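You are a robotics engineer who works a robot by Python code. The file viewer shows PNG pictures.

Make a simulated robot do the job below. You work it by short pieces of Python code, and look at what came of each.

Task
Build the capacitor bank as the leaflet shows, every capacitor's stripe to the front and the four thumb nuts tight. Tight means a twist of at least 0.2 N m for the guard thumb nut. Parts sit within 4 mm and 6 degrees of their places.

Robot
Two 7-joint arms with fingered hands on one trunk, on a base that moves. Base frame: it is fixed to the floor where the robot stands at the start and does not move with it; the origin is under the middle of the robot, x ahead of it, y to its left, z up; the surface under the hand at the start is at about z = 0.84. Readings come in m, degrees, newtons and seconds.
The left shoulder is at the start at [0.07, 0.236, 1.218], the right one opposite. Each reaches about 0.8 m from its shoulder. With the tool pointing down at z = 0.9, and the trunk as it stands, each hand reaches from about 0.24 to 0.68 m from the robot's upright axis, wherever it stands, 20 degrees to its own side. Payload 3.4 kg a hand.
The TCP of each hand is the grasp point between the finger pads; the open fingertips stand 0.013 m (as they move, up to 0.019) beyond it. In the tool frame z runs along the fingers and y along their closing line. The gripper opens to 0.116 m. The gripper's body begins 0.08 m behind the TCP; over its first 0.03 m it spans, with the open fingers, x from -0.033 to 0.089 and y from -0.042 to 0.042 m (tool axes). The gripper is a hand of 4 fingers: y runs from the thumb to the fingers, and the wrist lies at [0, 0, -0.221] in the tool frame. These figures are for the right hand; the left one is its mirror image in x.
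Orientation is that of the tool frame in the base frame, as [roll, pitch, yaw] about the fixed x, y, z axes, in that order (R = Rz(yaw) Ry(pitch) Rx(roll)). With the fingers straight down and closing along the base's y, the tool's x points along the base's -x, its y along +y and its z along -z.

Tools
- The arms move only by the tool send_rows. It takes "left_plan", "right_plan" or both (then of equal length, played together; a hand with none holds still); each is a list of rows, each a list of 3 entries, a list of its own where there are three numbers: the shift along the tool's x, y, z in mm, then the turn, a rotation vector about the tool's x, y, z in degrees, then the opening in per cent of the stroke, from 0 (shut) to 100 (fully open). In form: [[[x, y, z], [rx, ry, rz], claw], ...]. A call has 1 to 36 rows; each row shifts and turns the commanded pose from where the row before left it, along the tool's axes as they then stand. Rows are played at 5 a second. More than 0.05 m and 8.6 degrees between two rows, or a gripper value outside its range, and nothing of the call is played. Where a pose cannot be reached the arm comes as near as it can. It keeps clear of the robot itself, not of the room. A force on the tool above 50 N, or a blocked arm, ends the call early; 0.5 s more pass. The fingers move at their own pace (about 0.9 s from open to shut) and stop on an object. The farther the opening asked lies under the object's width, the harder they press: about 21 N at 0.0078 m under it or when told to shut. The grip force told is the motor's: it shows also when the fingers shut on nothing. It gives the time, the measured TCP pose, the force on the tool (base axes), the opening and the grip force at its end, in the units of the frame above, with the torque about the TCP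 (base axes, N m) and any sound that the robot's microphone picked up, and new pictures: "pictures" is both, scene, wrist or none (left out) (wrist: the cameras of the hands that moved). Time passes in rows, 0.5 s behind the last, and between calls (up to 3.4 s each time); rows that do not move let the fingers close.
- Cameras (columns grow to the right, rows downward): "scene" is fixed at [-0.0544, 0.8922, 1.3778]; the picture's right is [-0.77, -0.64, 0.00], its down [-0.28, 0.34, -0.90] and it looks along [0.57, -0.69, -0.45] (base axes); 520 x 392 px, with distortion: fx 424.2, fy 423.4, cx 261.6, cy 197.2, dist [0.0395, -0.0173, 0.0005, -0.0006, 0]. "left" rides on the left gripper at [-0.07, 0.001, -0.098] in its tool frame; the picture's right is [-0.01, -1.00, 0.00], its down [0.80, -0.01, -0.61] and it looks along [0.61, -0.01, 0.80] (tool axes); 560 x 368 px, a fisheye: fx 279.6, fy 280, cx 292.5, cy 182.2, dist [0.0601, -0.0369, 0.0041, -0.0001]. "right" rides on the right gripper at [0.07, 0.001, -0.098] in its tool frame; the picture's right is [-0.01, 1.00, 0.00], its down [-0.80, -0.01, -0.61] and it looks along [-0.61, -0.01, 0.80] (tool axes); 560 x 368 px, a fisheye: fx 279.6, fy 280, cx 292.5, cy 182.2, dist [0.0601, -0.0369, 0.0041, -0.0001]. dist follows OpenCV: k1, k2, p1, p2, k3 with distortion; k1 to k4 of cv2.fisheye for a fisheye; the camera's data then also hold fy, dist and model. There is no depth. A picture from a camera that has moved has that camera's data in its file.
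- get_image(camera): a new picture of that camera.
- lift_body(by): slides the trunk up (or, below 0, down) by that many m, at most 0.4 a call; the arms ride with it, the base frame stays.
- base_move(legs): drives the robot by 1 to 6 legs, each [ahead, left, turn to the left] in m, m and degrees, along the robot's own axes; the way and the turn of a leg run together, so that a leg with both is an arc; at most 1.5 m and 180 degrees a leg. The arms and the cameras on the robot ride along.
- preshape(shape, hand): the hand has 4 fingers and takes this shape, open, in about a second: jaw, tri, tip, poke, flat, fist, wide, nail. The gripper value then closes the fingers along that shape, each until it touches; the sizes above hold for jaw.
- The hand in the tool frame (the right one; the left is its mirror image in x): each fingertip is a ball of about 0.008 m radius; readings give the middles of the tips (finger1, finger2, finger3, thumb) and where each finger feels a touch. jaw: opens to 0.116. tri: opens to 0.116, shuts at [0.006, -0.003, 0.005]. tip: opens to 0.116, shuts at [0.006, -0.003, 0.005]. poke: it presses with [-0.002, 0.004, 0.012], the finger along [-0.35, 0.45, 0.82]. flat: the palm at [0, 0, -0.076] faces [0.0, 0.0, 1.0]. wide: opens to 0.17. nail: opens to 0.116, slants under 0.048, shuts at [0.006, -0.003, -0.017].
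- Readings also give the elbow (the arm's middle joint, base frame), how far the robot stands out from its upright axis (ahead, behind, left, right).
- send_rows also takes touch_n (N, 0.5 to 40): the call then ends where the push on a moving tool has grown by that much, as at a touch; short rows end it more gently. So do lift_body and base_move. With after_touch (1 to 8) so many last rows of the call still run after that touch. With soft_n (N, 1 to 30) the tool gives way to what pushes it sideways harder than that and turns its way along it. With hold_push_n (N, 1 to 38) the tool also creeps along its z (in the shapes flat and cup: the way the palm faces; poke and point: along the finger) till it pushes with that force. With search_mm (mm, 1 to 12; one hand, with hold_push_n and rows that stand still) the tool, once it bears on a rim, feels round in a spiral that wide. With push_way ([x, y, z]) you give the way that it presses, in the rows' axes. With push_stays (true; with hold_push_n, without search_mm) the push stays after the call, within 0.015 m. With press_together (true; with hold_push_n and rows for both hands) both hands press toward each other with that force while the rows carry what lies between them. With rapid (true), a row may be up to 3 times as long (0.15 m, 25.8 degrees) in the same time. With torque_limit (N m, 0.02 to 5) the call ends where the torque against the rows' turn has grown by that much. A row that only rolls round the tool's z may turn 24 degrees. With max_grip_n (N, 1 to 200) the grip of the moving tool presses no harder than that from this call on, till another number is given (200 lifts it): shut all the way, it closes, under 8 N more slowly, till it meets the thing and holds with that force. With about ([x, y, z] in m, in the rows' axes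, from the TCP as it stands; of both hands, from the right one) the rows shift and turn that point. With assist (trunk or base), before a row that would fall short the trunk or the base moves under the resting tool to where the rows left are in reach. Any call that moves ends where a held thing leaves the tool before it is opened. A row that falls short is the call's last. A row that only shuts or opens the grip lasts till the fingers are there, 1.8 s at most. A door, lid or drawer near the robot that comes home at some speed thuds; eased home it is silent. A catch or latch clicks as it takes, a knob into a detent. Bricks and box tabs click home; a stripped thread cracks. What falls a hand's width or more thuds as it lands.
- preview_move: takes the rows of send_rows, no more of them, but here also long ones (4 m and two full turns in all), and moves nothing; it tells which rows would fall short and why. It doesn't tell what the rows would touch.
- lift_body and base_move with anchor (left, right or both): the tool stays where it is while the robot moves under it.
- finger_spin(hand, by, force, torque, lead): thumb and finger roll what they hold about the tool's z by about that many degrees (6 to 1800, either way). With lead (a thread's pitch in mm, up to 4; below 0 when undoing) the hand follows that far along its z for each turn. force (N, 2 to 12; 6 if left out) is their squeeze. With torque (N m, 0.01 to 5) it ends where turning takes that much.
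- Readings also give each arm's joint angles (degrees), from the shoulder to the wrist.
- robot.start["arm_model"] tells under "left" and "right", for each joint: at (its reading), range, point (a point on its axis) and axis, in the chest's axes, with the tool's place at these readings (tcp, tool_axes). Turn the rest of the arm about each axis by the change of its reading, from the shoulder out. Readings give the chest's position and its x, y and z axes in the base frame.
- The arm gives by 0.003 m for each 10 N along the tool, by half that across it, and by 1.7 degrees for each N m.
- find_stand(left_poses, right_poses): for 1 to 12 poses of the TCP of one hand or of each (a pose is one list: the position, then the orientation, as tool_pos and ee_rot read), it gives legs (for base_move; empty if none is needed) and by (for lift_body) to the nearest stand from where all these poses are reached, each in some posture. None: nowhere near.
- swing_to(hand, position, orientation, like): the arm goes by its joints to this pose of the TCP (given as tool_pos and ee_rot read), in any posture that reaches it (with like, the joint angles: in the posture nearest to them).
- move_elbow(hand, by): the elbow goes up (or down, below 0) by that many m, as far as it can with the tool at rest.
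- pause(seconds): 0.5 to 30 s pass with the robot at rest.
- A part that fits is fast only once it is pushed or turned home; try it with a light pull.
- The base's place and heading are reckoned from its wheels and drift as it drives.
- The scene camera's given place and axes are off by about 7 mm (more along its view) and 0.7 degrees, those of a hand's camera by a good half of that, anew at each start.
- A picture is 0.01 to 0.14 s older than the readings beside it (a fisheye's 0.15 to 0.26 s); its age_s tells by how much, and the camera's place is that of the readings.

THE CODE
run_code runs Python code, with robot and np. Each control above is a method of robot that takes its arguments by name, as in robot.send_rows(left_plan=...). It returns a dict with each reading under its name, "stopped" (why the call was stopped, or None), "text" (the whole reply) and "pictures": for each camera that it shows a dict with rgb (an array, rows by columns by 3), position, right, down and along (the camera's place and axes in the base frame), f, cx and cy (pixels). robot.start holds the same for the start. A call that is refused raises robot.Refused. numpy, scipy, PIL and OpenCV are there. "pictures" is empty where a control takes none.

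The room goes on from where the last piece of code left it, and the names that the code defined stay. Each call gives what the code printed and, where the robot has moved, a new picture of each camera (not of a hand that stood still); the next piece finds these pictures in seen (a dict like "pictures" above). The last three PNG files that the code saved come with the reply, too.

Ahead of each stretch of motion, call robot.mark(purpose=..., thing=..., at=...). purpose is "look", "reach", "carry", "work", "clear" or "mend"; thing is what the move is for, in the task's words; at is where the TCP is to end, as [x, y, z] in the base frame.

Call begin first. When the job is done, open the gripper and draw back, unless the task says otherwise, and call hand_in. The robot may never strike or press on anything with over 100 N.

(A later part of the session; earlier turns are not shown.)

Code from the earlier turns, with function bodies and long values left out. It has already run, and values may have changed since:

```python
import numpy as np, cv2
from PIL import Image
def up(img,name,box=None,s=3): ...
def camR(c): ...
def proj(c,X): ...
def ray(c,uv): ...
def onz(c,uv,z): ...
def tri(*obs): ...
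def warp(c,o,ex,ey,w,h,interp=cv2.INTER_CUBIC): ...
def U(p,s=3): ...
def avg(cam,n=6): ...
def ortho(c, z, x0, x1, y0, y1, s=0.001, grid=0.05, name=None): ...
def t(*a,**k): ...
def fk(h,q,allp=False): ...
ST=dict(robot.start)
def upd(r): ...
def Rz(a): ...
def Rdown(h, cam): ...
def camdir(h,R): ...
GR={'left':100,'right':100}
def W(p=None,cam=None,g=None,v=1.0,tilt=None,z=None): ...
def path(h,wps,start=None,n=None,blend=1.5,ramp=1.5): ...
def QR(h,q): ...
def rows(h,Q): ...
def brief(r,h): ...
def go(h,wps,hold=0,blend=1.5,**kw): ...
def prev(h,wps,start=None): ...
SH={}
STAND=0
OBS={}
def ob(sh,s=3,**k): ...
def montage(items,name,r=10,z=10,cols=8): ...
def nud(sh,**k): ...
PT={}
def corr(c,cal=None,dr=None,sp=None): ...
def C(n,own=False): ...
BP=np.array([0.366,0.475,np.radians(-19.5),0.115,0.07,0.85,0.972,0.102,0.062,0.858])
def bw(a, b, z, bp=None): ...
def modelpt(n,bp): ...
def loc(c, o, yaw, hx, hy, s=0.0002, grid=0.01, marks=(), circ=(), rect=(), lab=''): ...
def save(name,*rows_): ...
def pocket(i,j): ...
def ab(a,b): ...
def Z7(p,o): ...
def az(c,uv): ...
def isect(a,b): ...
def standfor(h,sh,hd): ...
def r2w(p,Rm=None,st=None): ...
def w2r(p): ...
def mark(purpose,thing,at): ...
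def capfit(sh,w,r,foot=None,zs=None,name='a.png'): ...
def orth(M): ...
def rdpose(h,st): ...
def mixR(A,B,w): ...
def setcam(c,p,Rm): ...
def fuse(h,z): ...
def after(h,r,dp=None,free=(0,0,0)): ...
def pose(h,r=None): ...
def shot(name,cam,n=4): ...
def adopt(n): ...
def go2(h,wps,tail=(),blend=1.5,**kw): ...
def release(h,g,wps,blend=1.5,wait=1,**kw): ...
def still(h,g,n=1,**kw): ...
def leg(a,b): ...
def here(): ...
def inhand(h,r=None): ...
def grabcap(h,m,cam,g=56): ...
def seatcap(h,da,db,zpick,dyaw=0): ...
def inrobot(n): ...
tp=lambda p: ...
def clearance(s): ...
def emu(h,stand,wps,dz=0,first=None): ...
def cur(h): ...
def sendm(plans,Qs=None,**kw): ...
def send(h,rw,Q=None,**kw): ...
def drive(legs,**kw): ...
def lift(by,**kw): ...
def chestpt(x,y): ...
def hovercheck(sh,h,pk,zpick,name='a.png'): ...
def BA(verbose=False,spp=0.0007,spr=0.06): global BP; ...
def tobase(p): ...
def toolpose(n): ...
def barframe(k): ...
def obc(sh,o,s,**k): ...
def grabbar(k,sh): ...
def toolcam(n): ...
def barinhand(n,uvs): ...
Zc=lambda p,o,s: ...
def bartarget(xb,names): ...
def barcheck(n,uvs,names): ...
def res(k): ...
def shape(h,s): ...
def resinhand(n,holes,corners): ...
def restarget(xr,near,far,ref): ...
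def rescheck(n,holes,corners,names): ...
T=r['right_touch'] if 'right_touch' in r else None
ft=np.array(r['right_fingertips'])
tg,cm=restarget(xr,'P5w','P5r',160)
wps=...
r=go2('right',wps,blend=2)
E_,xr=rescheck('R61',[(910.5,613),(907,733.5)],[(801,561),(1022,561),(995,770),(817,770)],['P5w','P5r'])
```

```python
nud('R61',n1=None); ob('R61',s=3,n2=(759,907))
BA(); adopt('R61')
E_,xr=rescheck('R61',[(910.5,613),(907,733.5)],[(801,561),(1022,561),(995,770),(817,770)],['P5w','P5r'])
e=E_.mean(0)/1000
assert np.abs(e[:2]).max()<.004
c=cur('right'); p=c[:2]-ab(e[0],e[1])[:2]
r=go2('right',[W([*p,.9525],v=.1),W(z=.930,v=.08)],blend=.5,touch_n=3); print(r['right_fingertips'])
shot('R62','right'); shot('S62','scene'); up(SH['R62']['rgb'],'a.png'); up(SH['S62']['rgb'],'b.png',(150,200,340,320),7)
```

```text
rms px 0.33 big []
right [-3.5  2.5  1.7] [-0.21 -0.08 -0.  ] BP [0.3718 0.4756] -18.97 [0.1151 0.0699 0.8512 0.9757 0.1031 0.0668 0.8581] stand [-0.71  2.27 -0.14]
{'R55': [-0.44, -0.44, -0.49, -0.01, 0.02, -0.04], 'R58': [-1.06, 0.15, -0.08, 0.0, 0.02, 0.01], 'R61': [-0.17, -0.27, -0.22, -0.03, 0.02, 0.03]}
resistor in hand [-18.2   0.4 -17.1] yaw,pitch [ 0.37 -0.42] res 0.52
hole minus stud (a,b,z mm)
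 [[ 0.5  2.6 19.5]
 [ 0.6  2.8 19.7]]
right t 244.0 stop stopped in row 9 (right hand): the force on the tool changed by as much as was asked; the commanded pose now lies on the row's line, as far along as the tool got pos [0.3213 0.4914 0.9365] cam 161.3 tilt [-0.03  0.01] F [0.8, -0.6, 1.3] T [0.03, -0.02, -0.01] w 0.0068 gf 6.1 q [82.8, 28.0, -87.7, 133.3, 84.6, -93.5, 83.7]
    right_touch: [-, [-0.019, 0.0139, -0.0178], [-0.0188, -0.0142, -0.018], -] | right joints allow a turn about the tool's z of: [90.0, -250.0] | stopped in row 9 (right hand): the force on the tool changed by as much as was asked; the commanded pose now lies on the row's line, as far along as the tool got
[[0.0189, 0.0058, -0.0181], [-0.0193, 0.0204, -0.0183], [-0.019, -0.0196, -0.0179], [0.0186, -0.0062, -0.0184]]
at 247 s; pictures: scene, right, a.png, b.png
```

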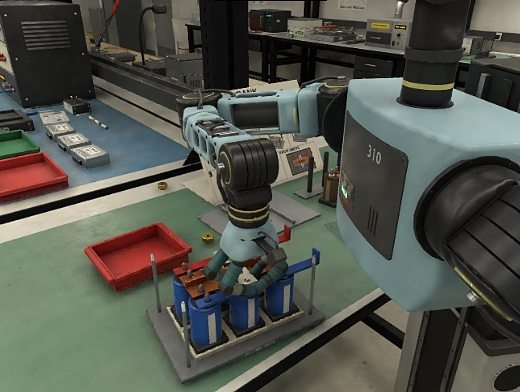

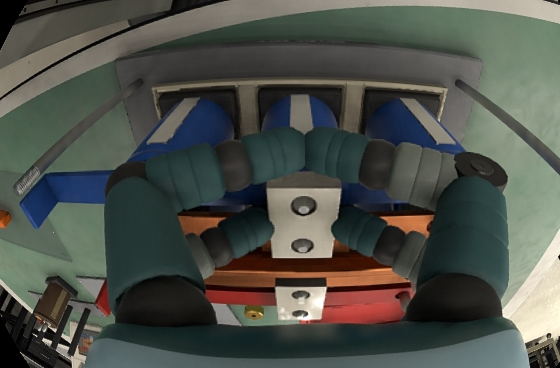

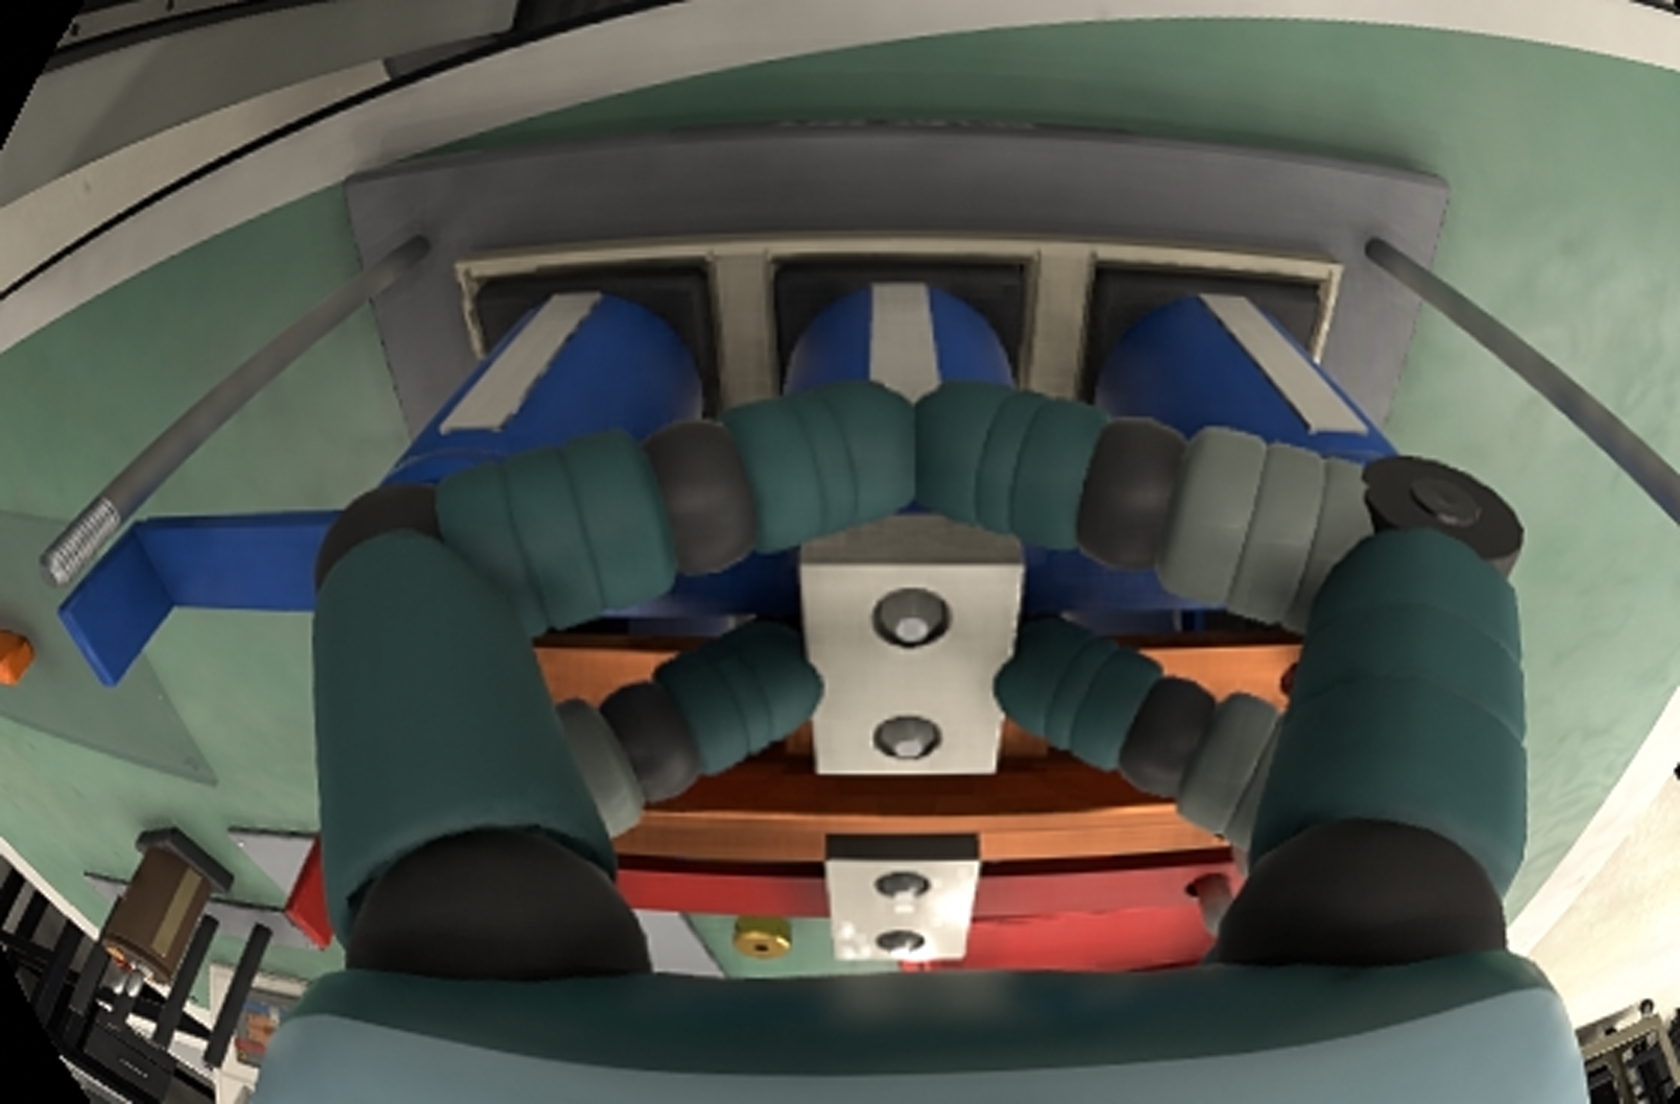

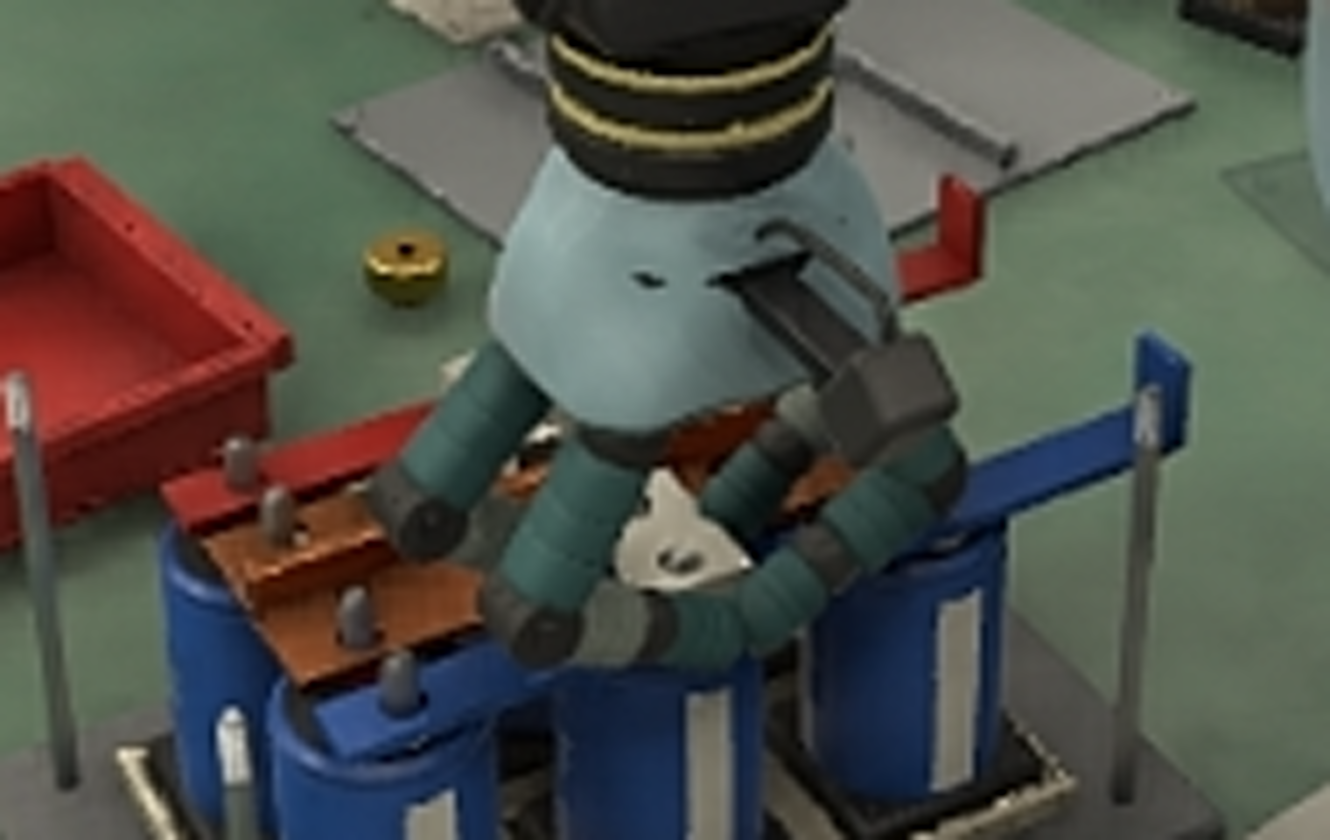

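```python
c=cur('right')
mark('clear','resistor',[c[0],c[1],.975])
GR['right']=30
rw=[[[0,0,-1.5],[0,0,0],30.],[[0,0,-1.0],[0,0,0],30.]]
Q=path('right',[W(z=.975,v=.4)],start=c+[0,0,.0025,0,0,0,0],blend=1); Q[:,6]=30
r=send('right',rw+rows('right',Q),Q)
shot('R63','right'); shot('S63','scene'); up(SH['R63']['rgb'],'a.png'); up(SH['S63']['rgb'],'b.png',(150,200,340,320),7)
print({k:np.round(PT.get(k,modelpt(k,BP)),4).tolist() for k in['rtFL','rtFR','rtBL','rtBR']}, ST['chest position'])
```

```text
right t 249.0 stop None pos [0.3215 0.4914 0.9749] cam 161.3 tilt [-0.02  0.04] F [0.5, 0.2, -0.1] T [-0.02, 0.03, 0.0] w 0.0356 gf 0.1 q [86.1, 27.6, -81.9, 133.3, 91.8, -96.9, 84.2]
    right joints allow a turn about the tool's z of: [80.0, -250.0]
{'rtFL': [0.3432, 0.6072, 0.9757], 'rtFR': [0.2683, 0.3895, 0.9757], 'rtBL': [0.4754, 0.5618, 0.9757], 'rtBR': [0.4005, 0.344, 0.9757]} [0.1175, 0.3052, 1.1743]
at 249 s; pictures: scene, right, a.png, b.png
```

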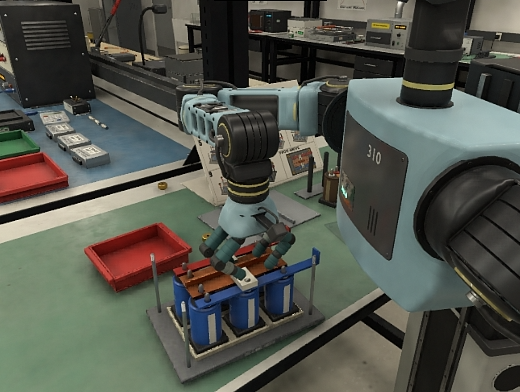

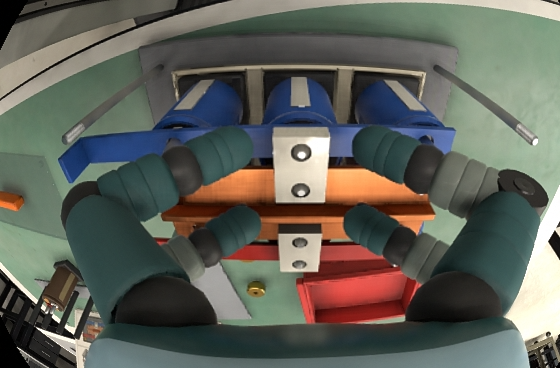

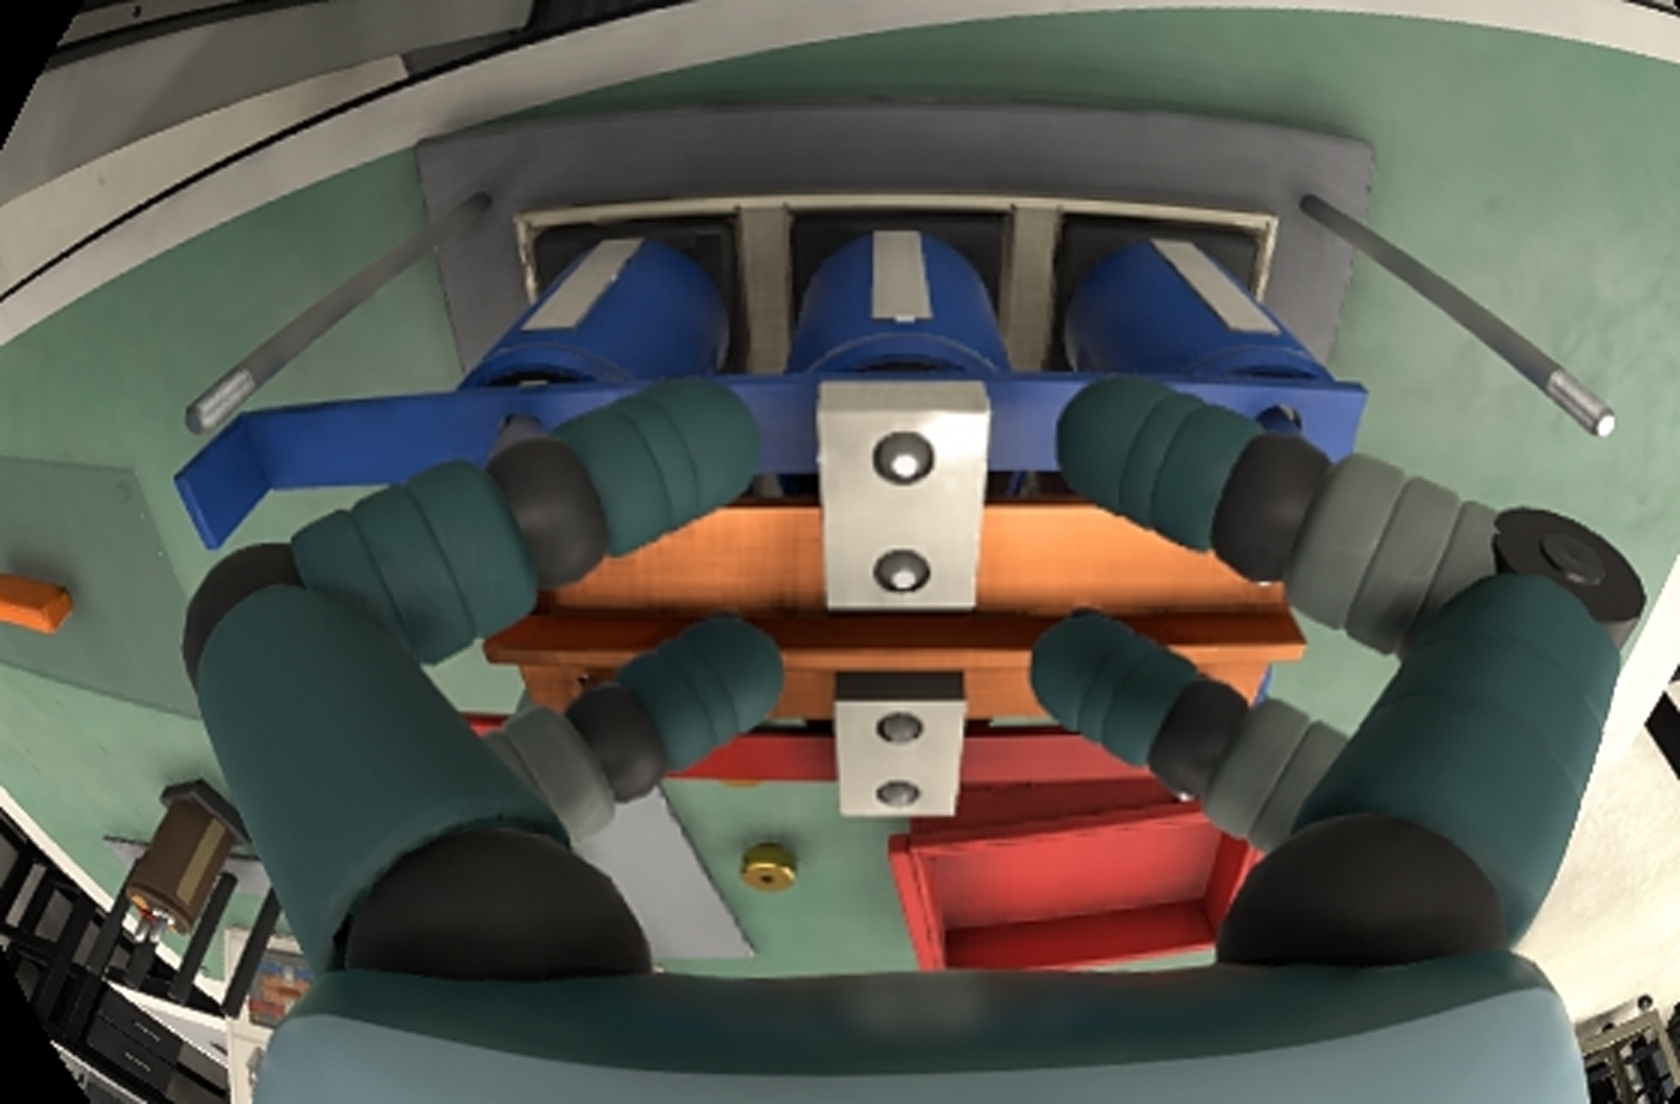

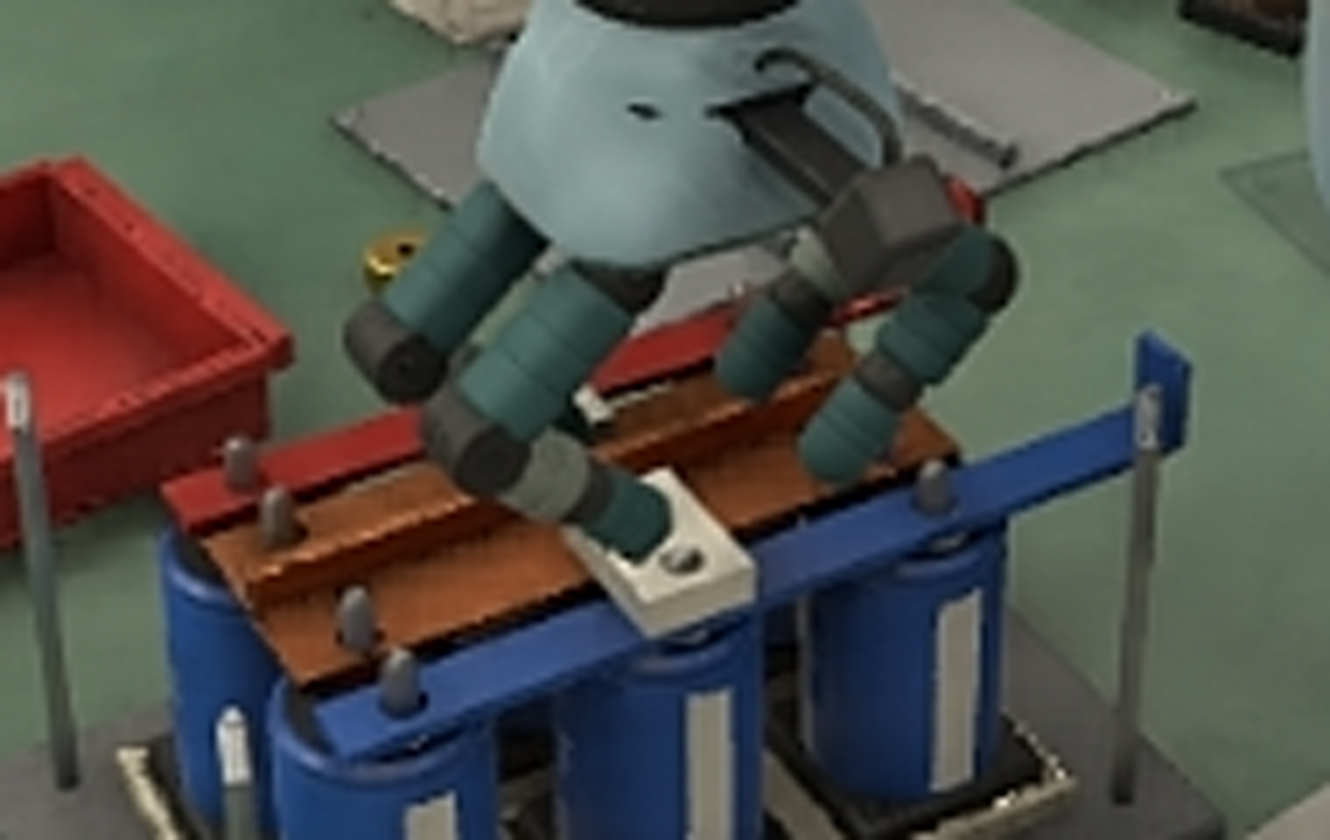

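```python
ROD={k:modelpt('rt'+k,BP) for k in['FL','FR','BL','BR']}
def pin(p,cam,z,x=.019): return [*(np.array(p[:2])-(Rdown('right',cam)@[x,0,0])[:2]),z]
def trial(st,dz):
    print('STAND',st.round(3),'clear',round(clearance(st),3),'dz',dz)
    now=here(); 
    first=[W([*chestpt(.42,-.2),1.10-dz+.0],200)]
    for sp,cp,rod,cr in[('sp1',161,'BL',161),('sp2',161,'FL',161),('sp3',161,'BR',161),('sp4',235,'FR',341)]:
        print(sp,rod,end=' ')
        emu('right',st,[W(pin(PT[sp],cp,1.0),cp),W(z=.945),W(z=1.06),W([.48,.2,1.11],(cp+cr)/2),W(pin(ROD[rod],cr,1.10),cr),W(z=.953)],dz,first)
    print('guard',end=' ')
    emu('right',st,[W([.36,.05,.98],244),W([.29,.02,.90],244),W(z=.86),W(z=.93),W([.32,.04,1.0]),W([.41,.2,1.02],248),W([*BP[:2],1.02],251),W(z=.97)],dz,first)
    print('n3',end=' ')
    emu('right',st,[W([.40,-.05,1.0],170),W(pin(PT['n3'],150,.9),150),W(z=.83),W(z=.9),W([.40,-.05,1.0],170),W([.42,.2,1.02],170),W(pin(ROD['FR'],161,1.02),161),W(z=.96)],dz,first)
    print('n2',end=' ')
    emu('right',st,[W(pin(PT['n2'],161,.9),161),W(z=.83),W(z=1.02),W(pin(ROD['BL'],161,1.02),161),W(z=.96)],dz,first)
for shx,hd in[((.13,.15),15),((.14,.14),5)]:
    trial(standfor('right',shx,hd),.15)
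```

```text
STAND [1.00e-03 3.61e-01 1.50e+01] clear 0.223 dz 0.15
sp1 BL 35 rows: every row is in reach
sp2 FL 38 rows: every row is in reach
sp3 BR 35 rows: every row is in reach
sp4 FR 40 rows: every row is in reach
guard 34 rows: every row is in reach
n3 41 rows: every row is in reach
n2 25 rows: every row is in reach
STAND [0.05 0.37 5.  ] clear 0.198 dz 0.15
sp1 BL 33 rows: every row is in reach
sp2 FL 37 rows: right hand would fall short: row 33, 34, 35, 36 (row 33: joint 2 at its end (1 is at the shoulder); short by 0.01 m and 0.0 degrees; the last pose is in reach with the trunk moved by -0.15 m
sp3 BR 33 rows: every row is in reach
sp4 FR 39 rows: every row is in reach
guard 35 rows: right hand would fall short: row 23, 24 (row 23: joint 4 at its end (1 is at the shoulder); short by 0.03 m and 0.0 degrees
n3 39 rows: every row is in reach
n2 25 rows: every row is in reach
at 249 s; pictures: scene
```

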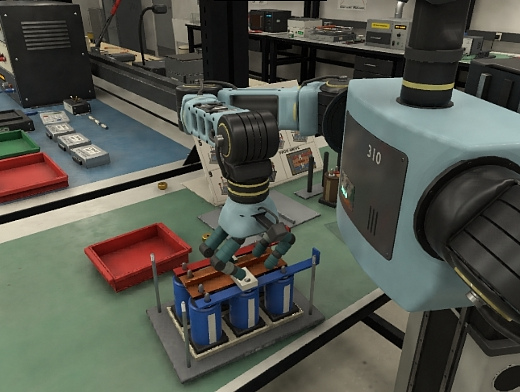

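```python
G2=standfor('right',(.13,.15),17); print(G2,here(),leg(here(),G2))
mark('reach','spacer',pin(PT['sp1'],161,.945))
lift(.15)
shape('right','jaw')
r=drive([leg(here(),G2)]); print(r['stopped'],here(),STAND,cur('right'),r['chest position'],r['left_tool_pos'])
shot('R64','right'); shot('S64','scene'); up(SH['R64']['rgb'],'a.png')
```

```text
[-6.23342694e-03  3.56178208e-01  1.70000000e+01] [ 0.11426874  0.30627833 49.85704824] [-0.0741, 0.1095, -32.86]
trunk [0.1172, 0.3057, 1.3218] [-0.829, 0.111] None
t: 252.3 [[0.0188, 0.0621, 0.0048], [-0.0186, 0.0647, 0.005], [-0.0194, -0.0638, 0.0049], [0.0191, -0.0645, 0.0053]] 0.1145
stand 4 [0.0007, 0.3517, 16.1] stop None t 254.9 chest [0.0007, 0.3565, 1.3222]
[]
None [-1.56626597e-03  3.56171318e-01  1.59570482e+01] 4 [ 2.72710160e-01  3.94477299e-01  1.12530000e+00  1.27453324e+02
 -4.63680465e-02 -7.94375859e-02  1.00000000e+02] [0.0007, 0.3565, 1.3222] [0.0846, 0.7768, 0.794]
at 255 s; pictures: scene, right, left, a.png
```

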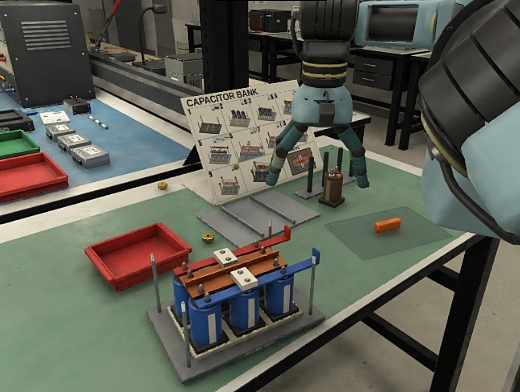

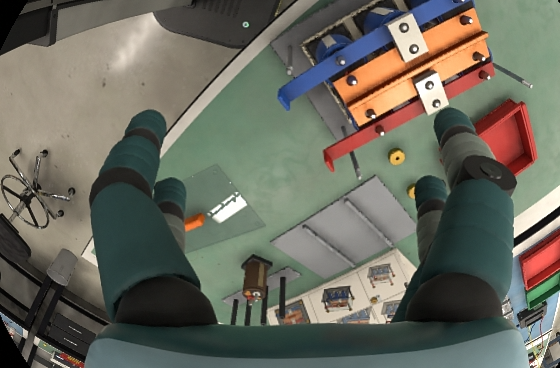

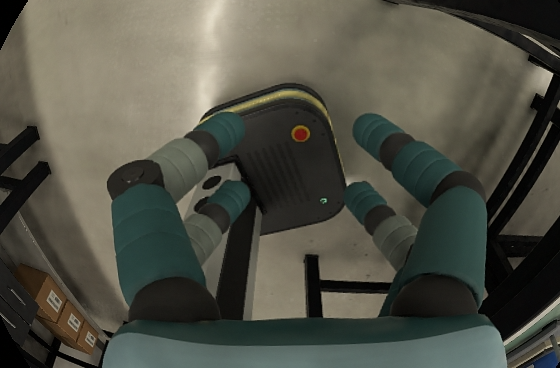

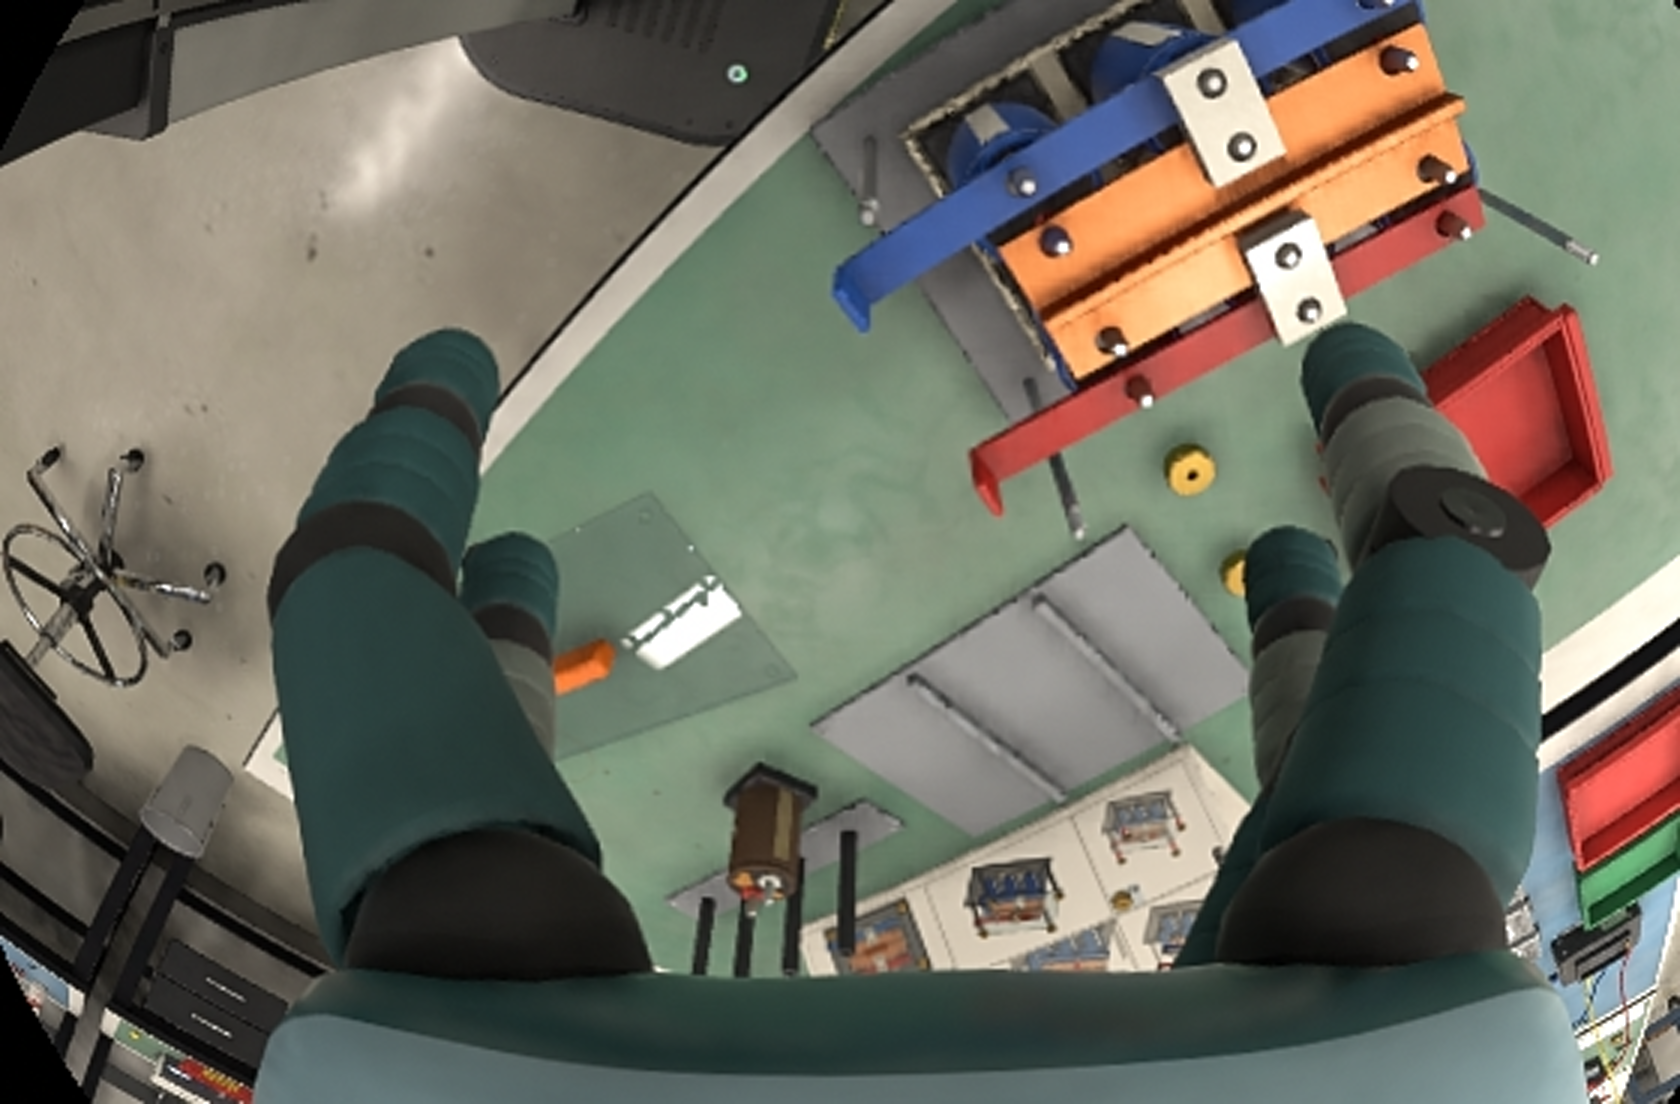

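```python
ob('R64',s=3,P4w=(1027,187),P4r=(1062,246),P3w=(1120,349),P3r=(1146,400),P5w=(1218,85),P5r=(1247,150),P2w=(1294,259),P2r=(1315,315),P6r=(1412,65),P1w=(1450,176),P1r=(1466,233),rtBL=(1594,259),rtBR=(1080,535),rtFR=(868,218),n1=(1191,475))
BA(); adopt('R64')
cp=161
wps=[W([.42,.22,1.08],145,50),W(pin(PT['sp1'],cp,1.0),cp,28,v=.9)]
prev('right',wps)
r=go2('right',wps,max_grip_n=10); print(r['right_elbow'])
shot('R65','right'); shot('S65','scene'); up(SH['R65']['rgb'],'a.png')
```

```text
rms px 0.34 big [(('R64', 'P2r'), [-1.0, 0.0])]
right [-3.5  2.5  1.7] [-0.21 -0.09 -0.  ] BP [0.3718 0.4756] -18.97 [0.1152 0.0699 0.8512 0.9757 0.1031 0.0668 0.8581] stand [-0.68  1.73  0.19]
{'R58': [-1.06, 0.15, -0.09, 0.0, 0.02, 0.01], 'R61': [-0.16, -0.29, -0.18, -0.03, 0.03, 0.04], 'R64': [-0.0, 0.0, -0.09, 0.01, -0.02, 0.0]}
15 rows: every row is in reach
right fingertips at the last pose, as now bent (base frame): [[0.584, 0.025, 0.996], [0.619, 0.012, 0.996], [0.576, -0.112, 0.996], [0.54, -0.1, 0.997]]
right t 259.0 stop None pos [ 0.5815 -0.0404  1.0004] cam 161.0 tilt [ 0.05 -0.05] F [-0.4, 0.0, -0.5] T [0.03, -0.03, -0.01] w 0.0313 gf 0.0 q [71.0, 77.4, -85.0, 74.0, 89.8, -75.6, -57.8]
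    right joints allow a turn about the tool's z of: [230.0, -110.0]
[0.288, -0.0801, 1.296]
at 259 s; pictures: scene, right, a.png
```

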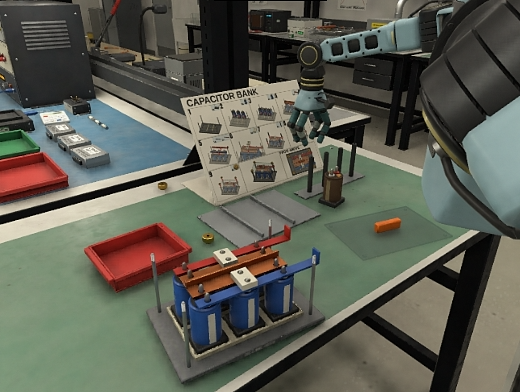

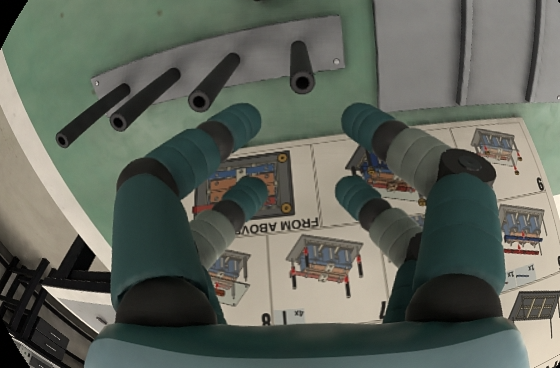

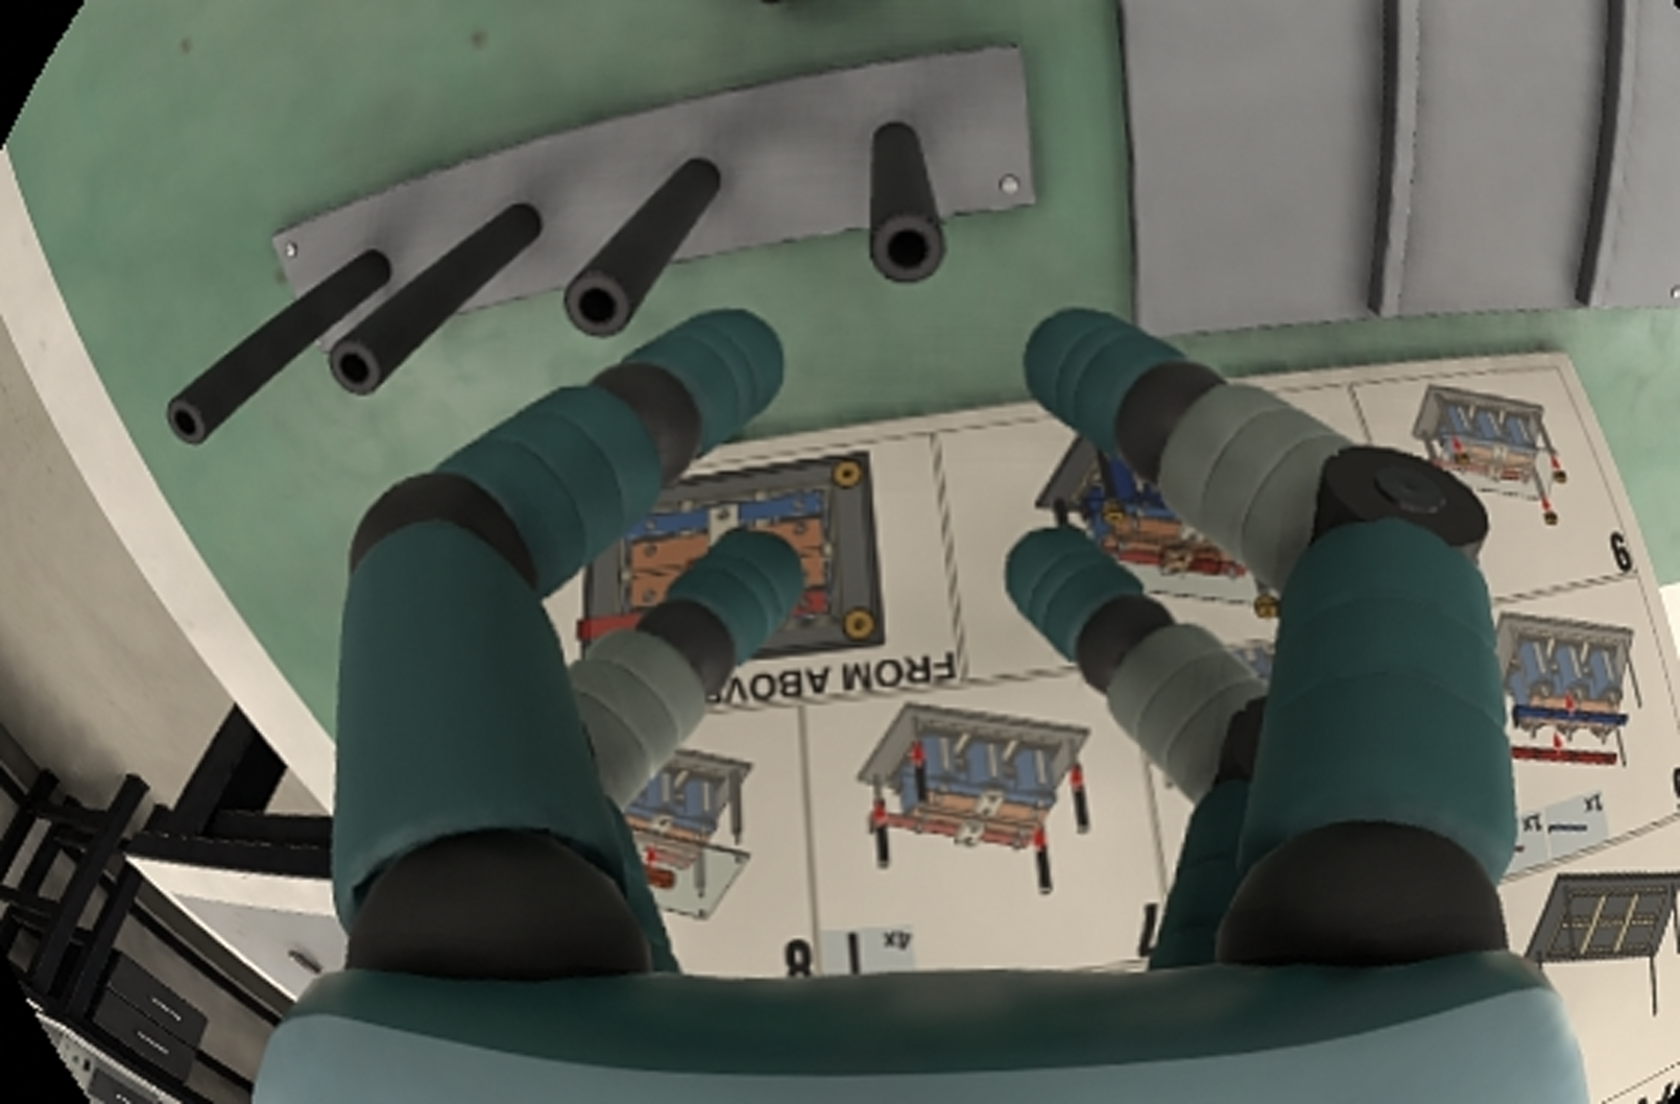

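```python
print([ (k,v) for k,v in OBS.items() if k[1]=='scr2'])
ob('R65',s=3,sp1=(907,246),sp2=(597,302),sp3=(355,366),sp4=(187,420),scr3=(291,249))
BA(); adopt('R65'); c=C('R65',1)
for k in('sp1','sp2','sp3','sp4','scr3'): print(k,PT[k].round(4))
ims=[loc(c,PT[k],-19,.015,.015,.0001,grid=0,circ=[(0,0,.007),(0,0,.004)],lab=k) for k in('sp1','sp2','sp3','sp4')]
ims2=[loc(c,[*PT[k][:2],.844],-19,.015,.015,.0001,grid=0,circ=[(0,0,.007)],lab=k) for k in('sp1','sp2','sp3','sp4')]
Image.fromarray(np.clip(np.vstack([np.hstack(ims),np.hstack(ims2)])*1.6,0,255).astype(np.uint8)).save('a.png'); print(cur('right'))
```

```text
[]
rms px 0.34 big []
right [-3.5  2.5  1.7] [-0.2  -0.08 -0.01] BP [0.3718 0.4756] -18.97 [0.1151 0.0699 0.8513 0.9757 0.1031 0.0668 0.8581] stand [-0.26  0.63  0.13]
{'R61': [-0.12, -0.35, -0.21, -0.04, 0.02, 0.04], 'R64': [-0.36, 1.09, -0.18, 0.04, -0.0, 0.03], 'R65': [0.36, -1.09, 1.42, -0.05, -0.01, -0.01]}
sp1 [ 0.563  -0.0346  0.9507]
sp2 [ 0.5519 -0.0936  0.9508]
sp3 [ 0.5408 -0.1525  0.9508]
sp4 [ 0.5298 -0.2112  0.9507]
scr3 [ 0.5074 -0.2404  0.8451]
[ 5.82269659e-01 -4.32051800e-02  1.00188695e+00  1.60909328e+02
  4.75415587e-02 -4.77378478e-02  2.80000000e+01]
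at 259 s; pictures: a.png
```

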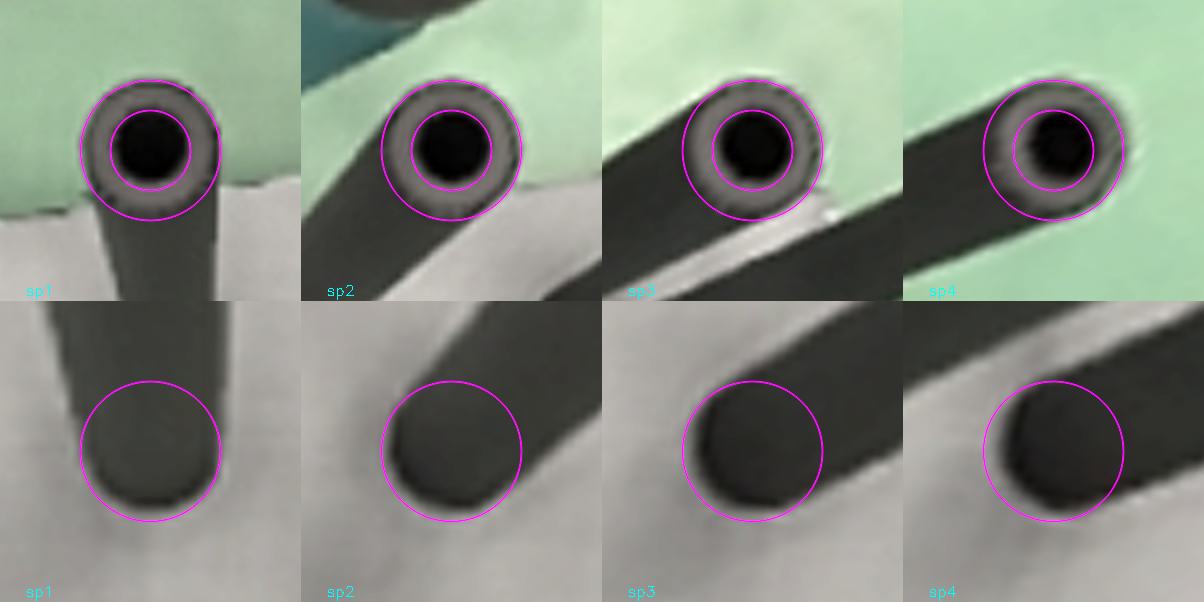

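```python
def grabsp(k,sh,cp):
    r=go2('right',[W(pin(PT[k],cp,.972),cp,26,v=.5),W(z=.945,v=.3)],tail=[26,0,0,0],blend=1,max_grip_n=10); print(r['right_fingertips'])
    shot(sh,'right'); return r
r=grabsp('sp1','R66',161); up(SH['R66']['rgb'],'a.png')
```

```text
right t 262.4 stop None pos [ 0.5807 -0.0407  0.9449] cam 161.1 tilt [ 0.06 -0.02] F [-0.5, 0.1, 0.5] T [0.02, -0.02, 0.0] w 0.0073 gf 5.3 q [64.5, 73.6, -86.4, 69.6, 90.7, -67.8, -59.2]
    right_mean force: [-0.04, 0.03, -0.03] | right_touch: [[0.0168, 0.0088, 0.0038], -, -, [0.0173, -0.0039, 0.0042]] | right joints allow a turn about the tool's z of: [230.0, -110.0]
[[0.0192, 0.0142, 0.0034], [-0.0195, 0.0051, 0.0027], [-0.0191, -0.0081, 0.0031], [0.0188, -0.0106, 0.0043]]
at 262 s; pictures: scene, right, a.png
```

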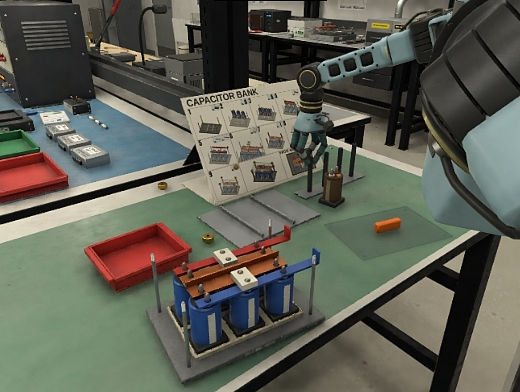

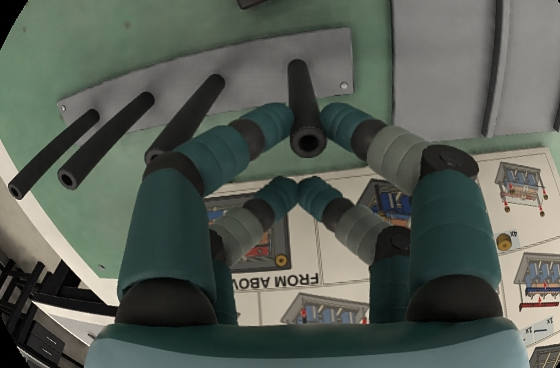

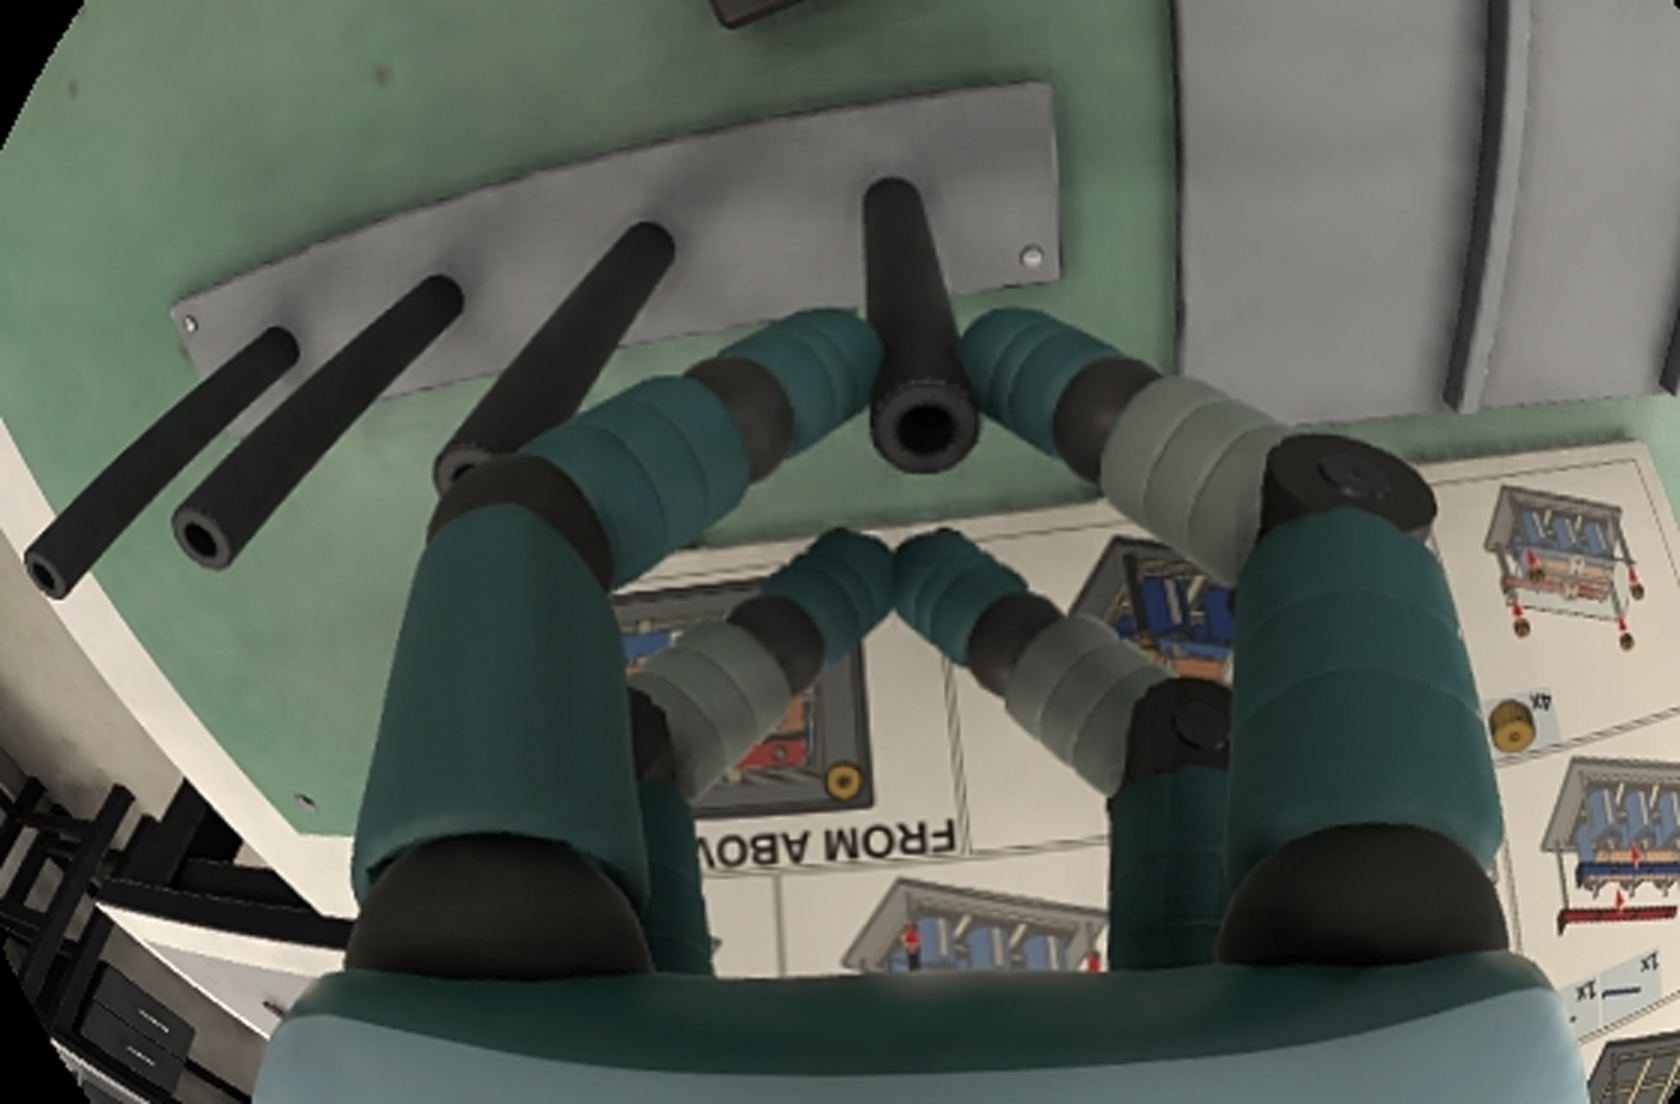

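```python
ob('R66',s=3,sp3=(201,540),sp4=(46,578),scr3=(191,323),scr2=(1032,256)); ob('R65',s=3,scr2=(1009,184))
BA(); adopt('R66'); c=C('R66',1); p,Rm=toolpose('R66')
top=onz(c,U((925,428)),PT['sp1'][2]); print('top now',top.round(4),'was',PT['sp1'].round(4),'in tool',(Rm.T@(top-p)*1000).round(1),'orig in tool',(Rm.T@(PT['sp1']-p)*1000).round(1))
ims=[loc(c,PT['sp1'],-19,.015,.015,.0001,grid=0,circ=[(0,0,.007),(0,0,.004)]),loc(c,[*PT['sp1'][:2],.843],-19,.015,.015,.0001,grid=0,circ=[(0,0,.007)])]
Image.fromarray(np.clip(np.hstack(ims)*1.8,0,255).astype(np.uint8)).save('a.png')
print(ST['right_grip_force'],ST['right_touch'])
```

```text
rms px 0.33 big []
right [-3.5  2.5  1.7] [-0.21 -0.08 -0.01] BP [0.3718 0.4756] -18.97 [0.1151 0.0699 0.8512 0.9757 0.1031 0.0668 0.8581] stand [-0.7   1.23  0.08]
{'R64': [-0.09, 0.9, -0.13, 0.04, -0.01, 0.04], 'R65': [1.15, -1.24, 1.44, -0.06, -0.02, 0.01], 'R66': [-1.06, 0.34, -0.56, 0.01, 0.0, -0.03]}
top now [ 0.565  -0.0331  0.9508] was [ 0.563  -0.0346  0.9508] in tool [15.4  2.3 -6.4] orig in tool [16.8  0.2 -6.4]
5.3 [[0.0168, 0.0088, 0.0038], None, None, [0.0173, -0.0039, 0.0042]]
at 262 s; pictures: a.png
```

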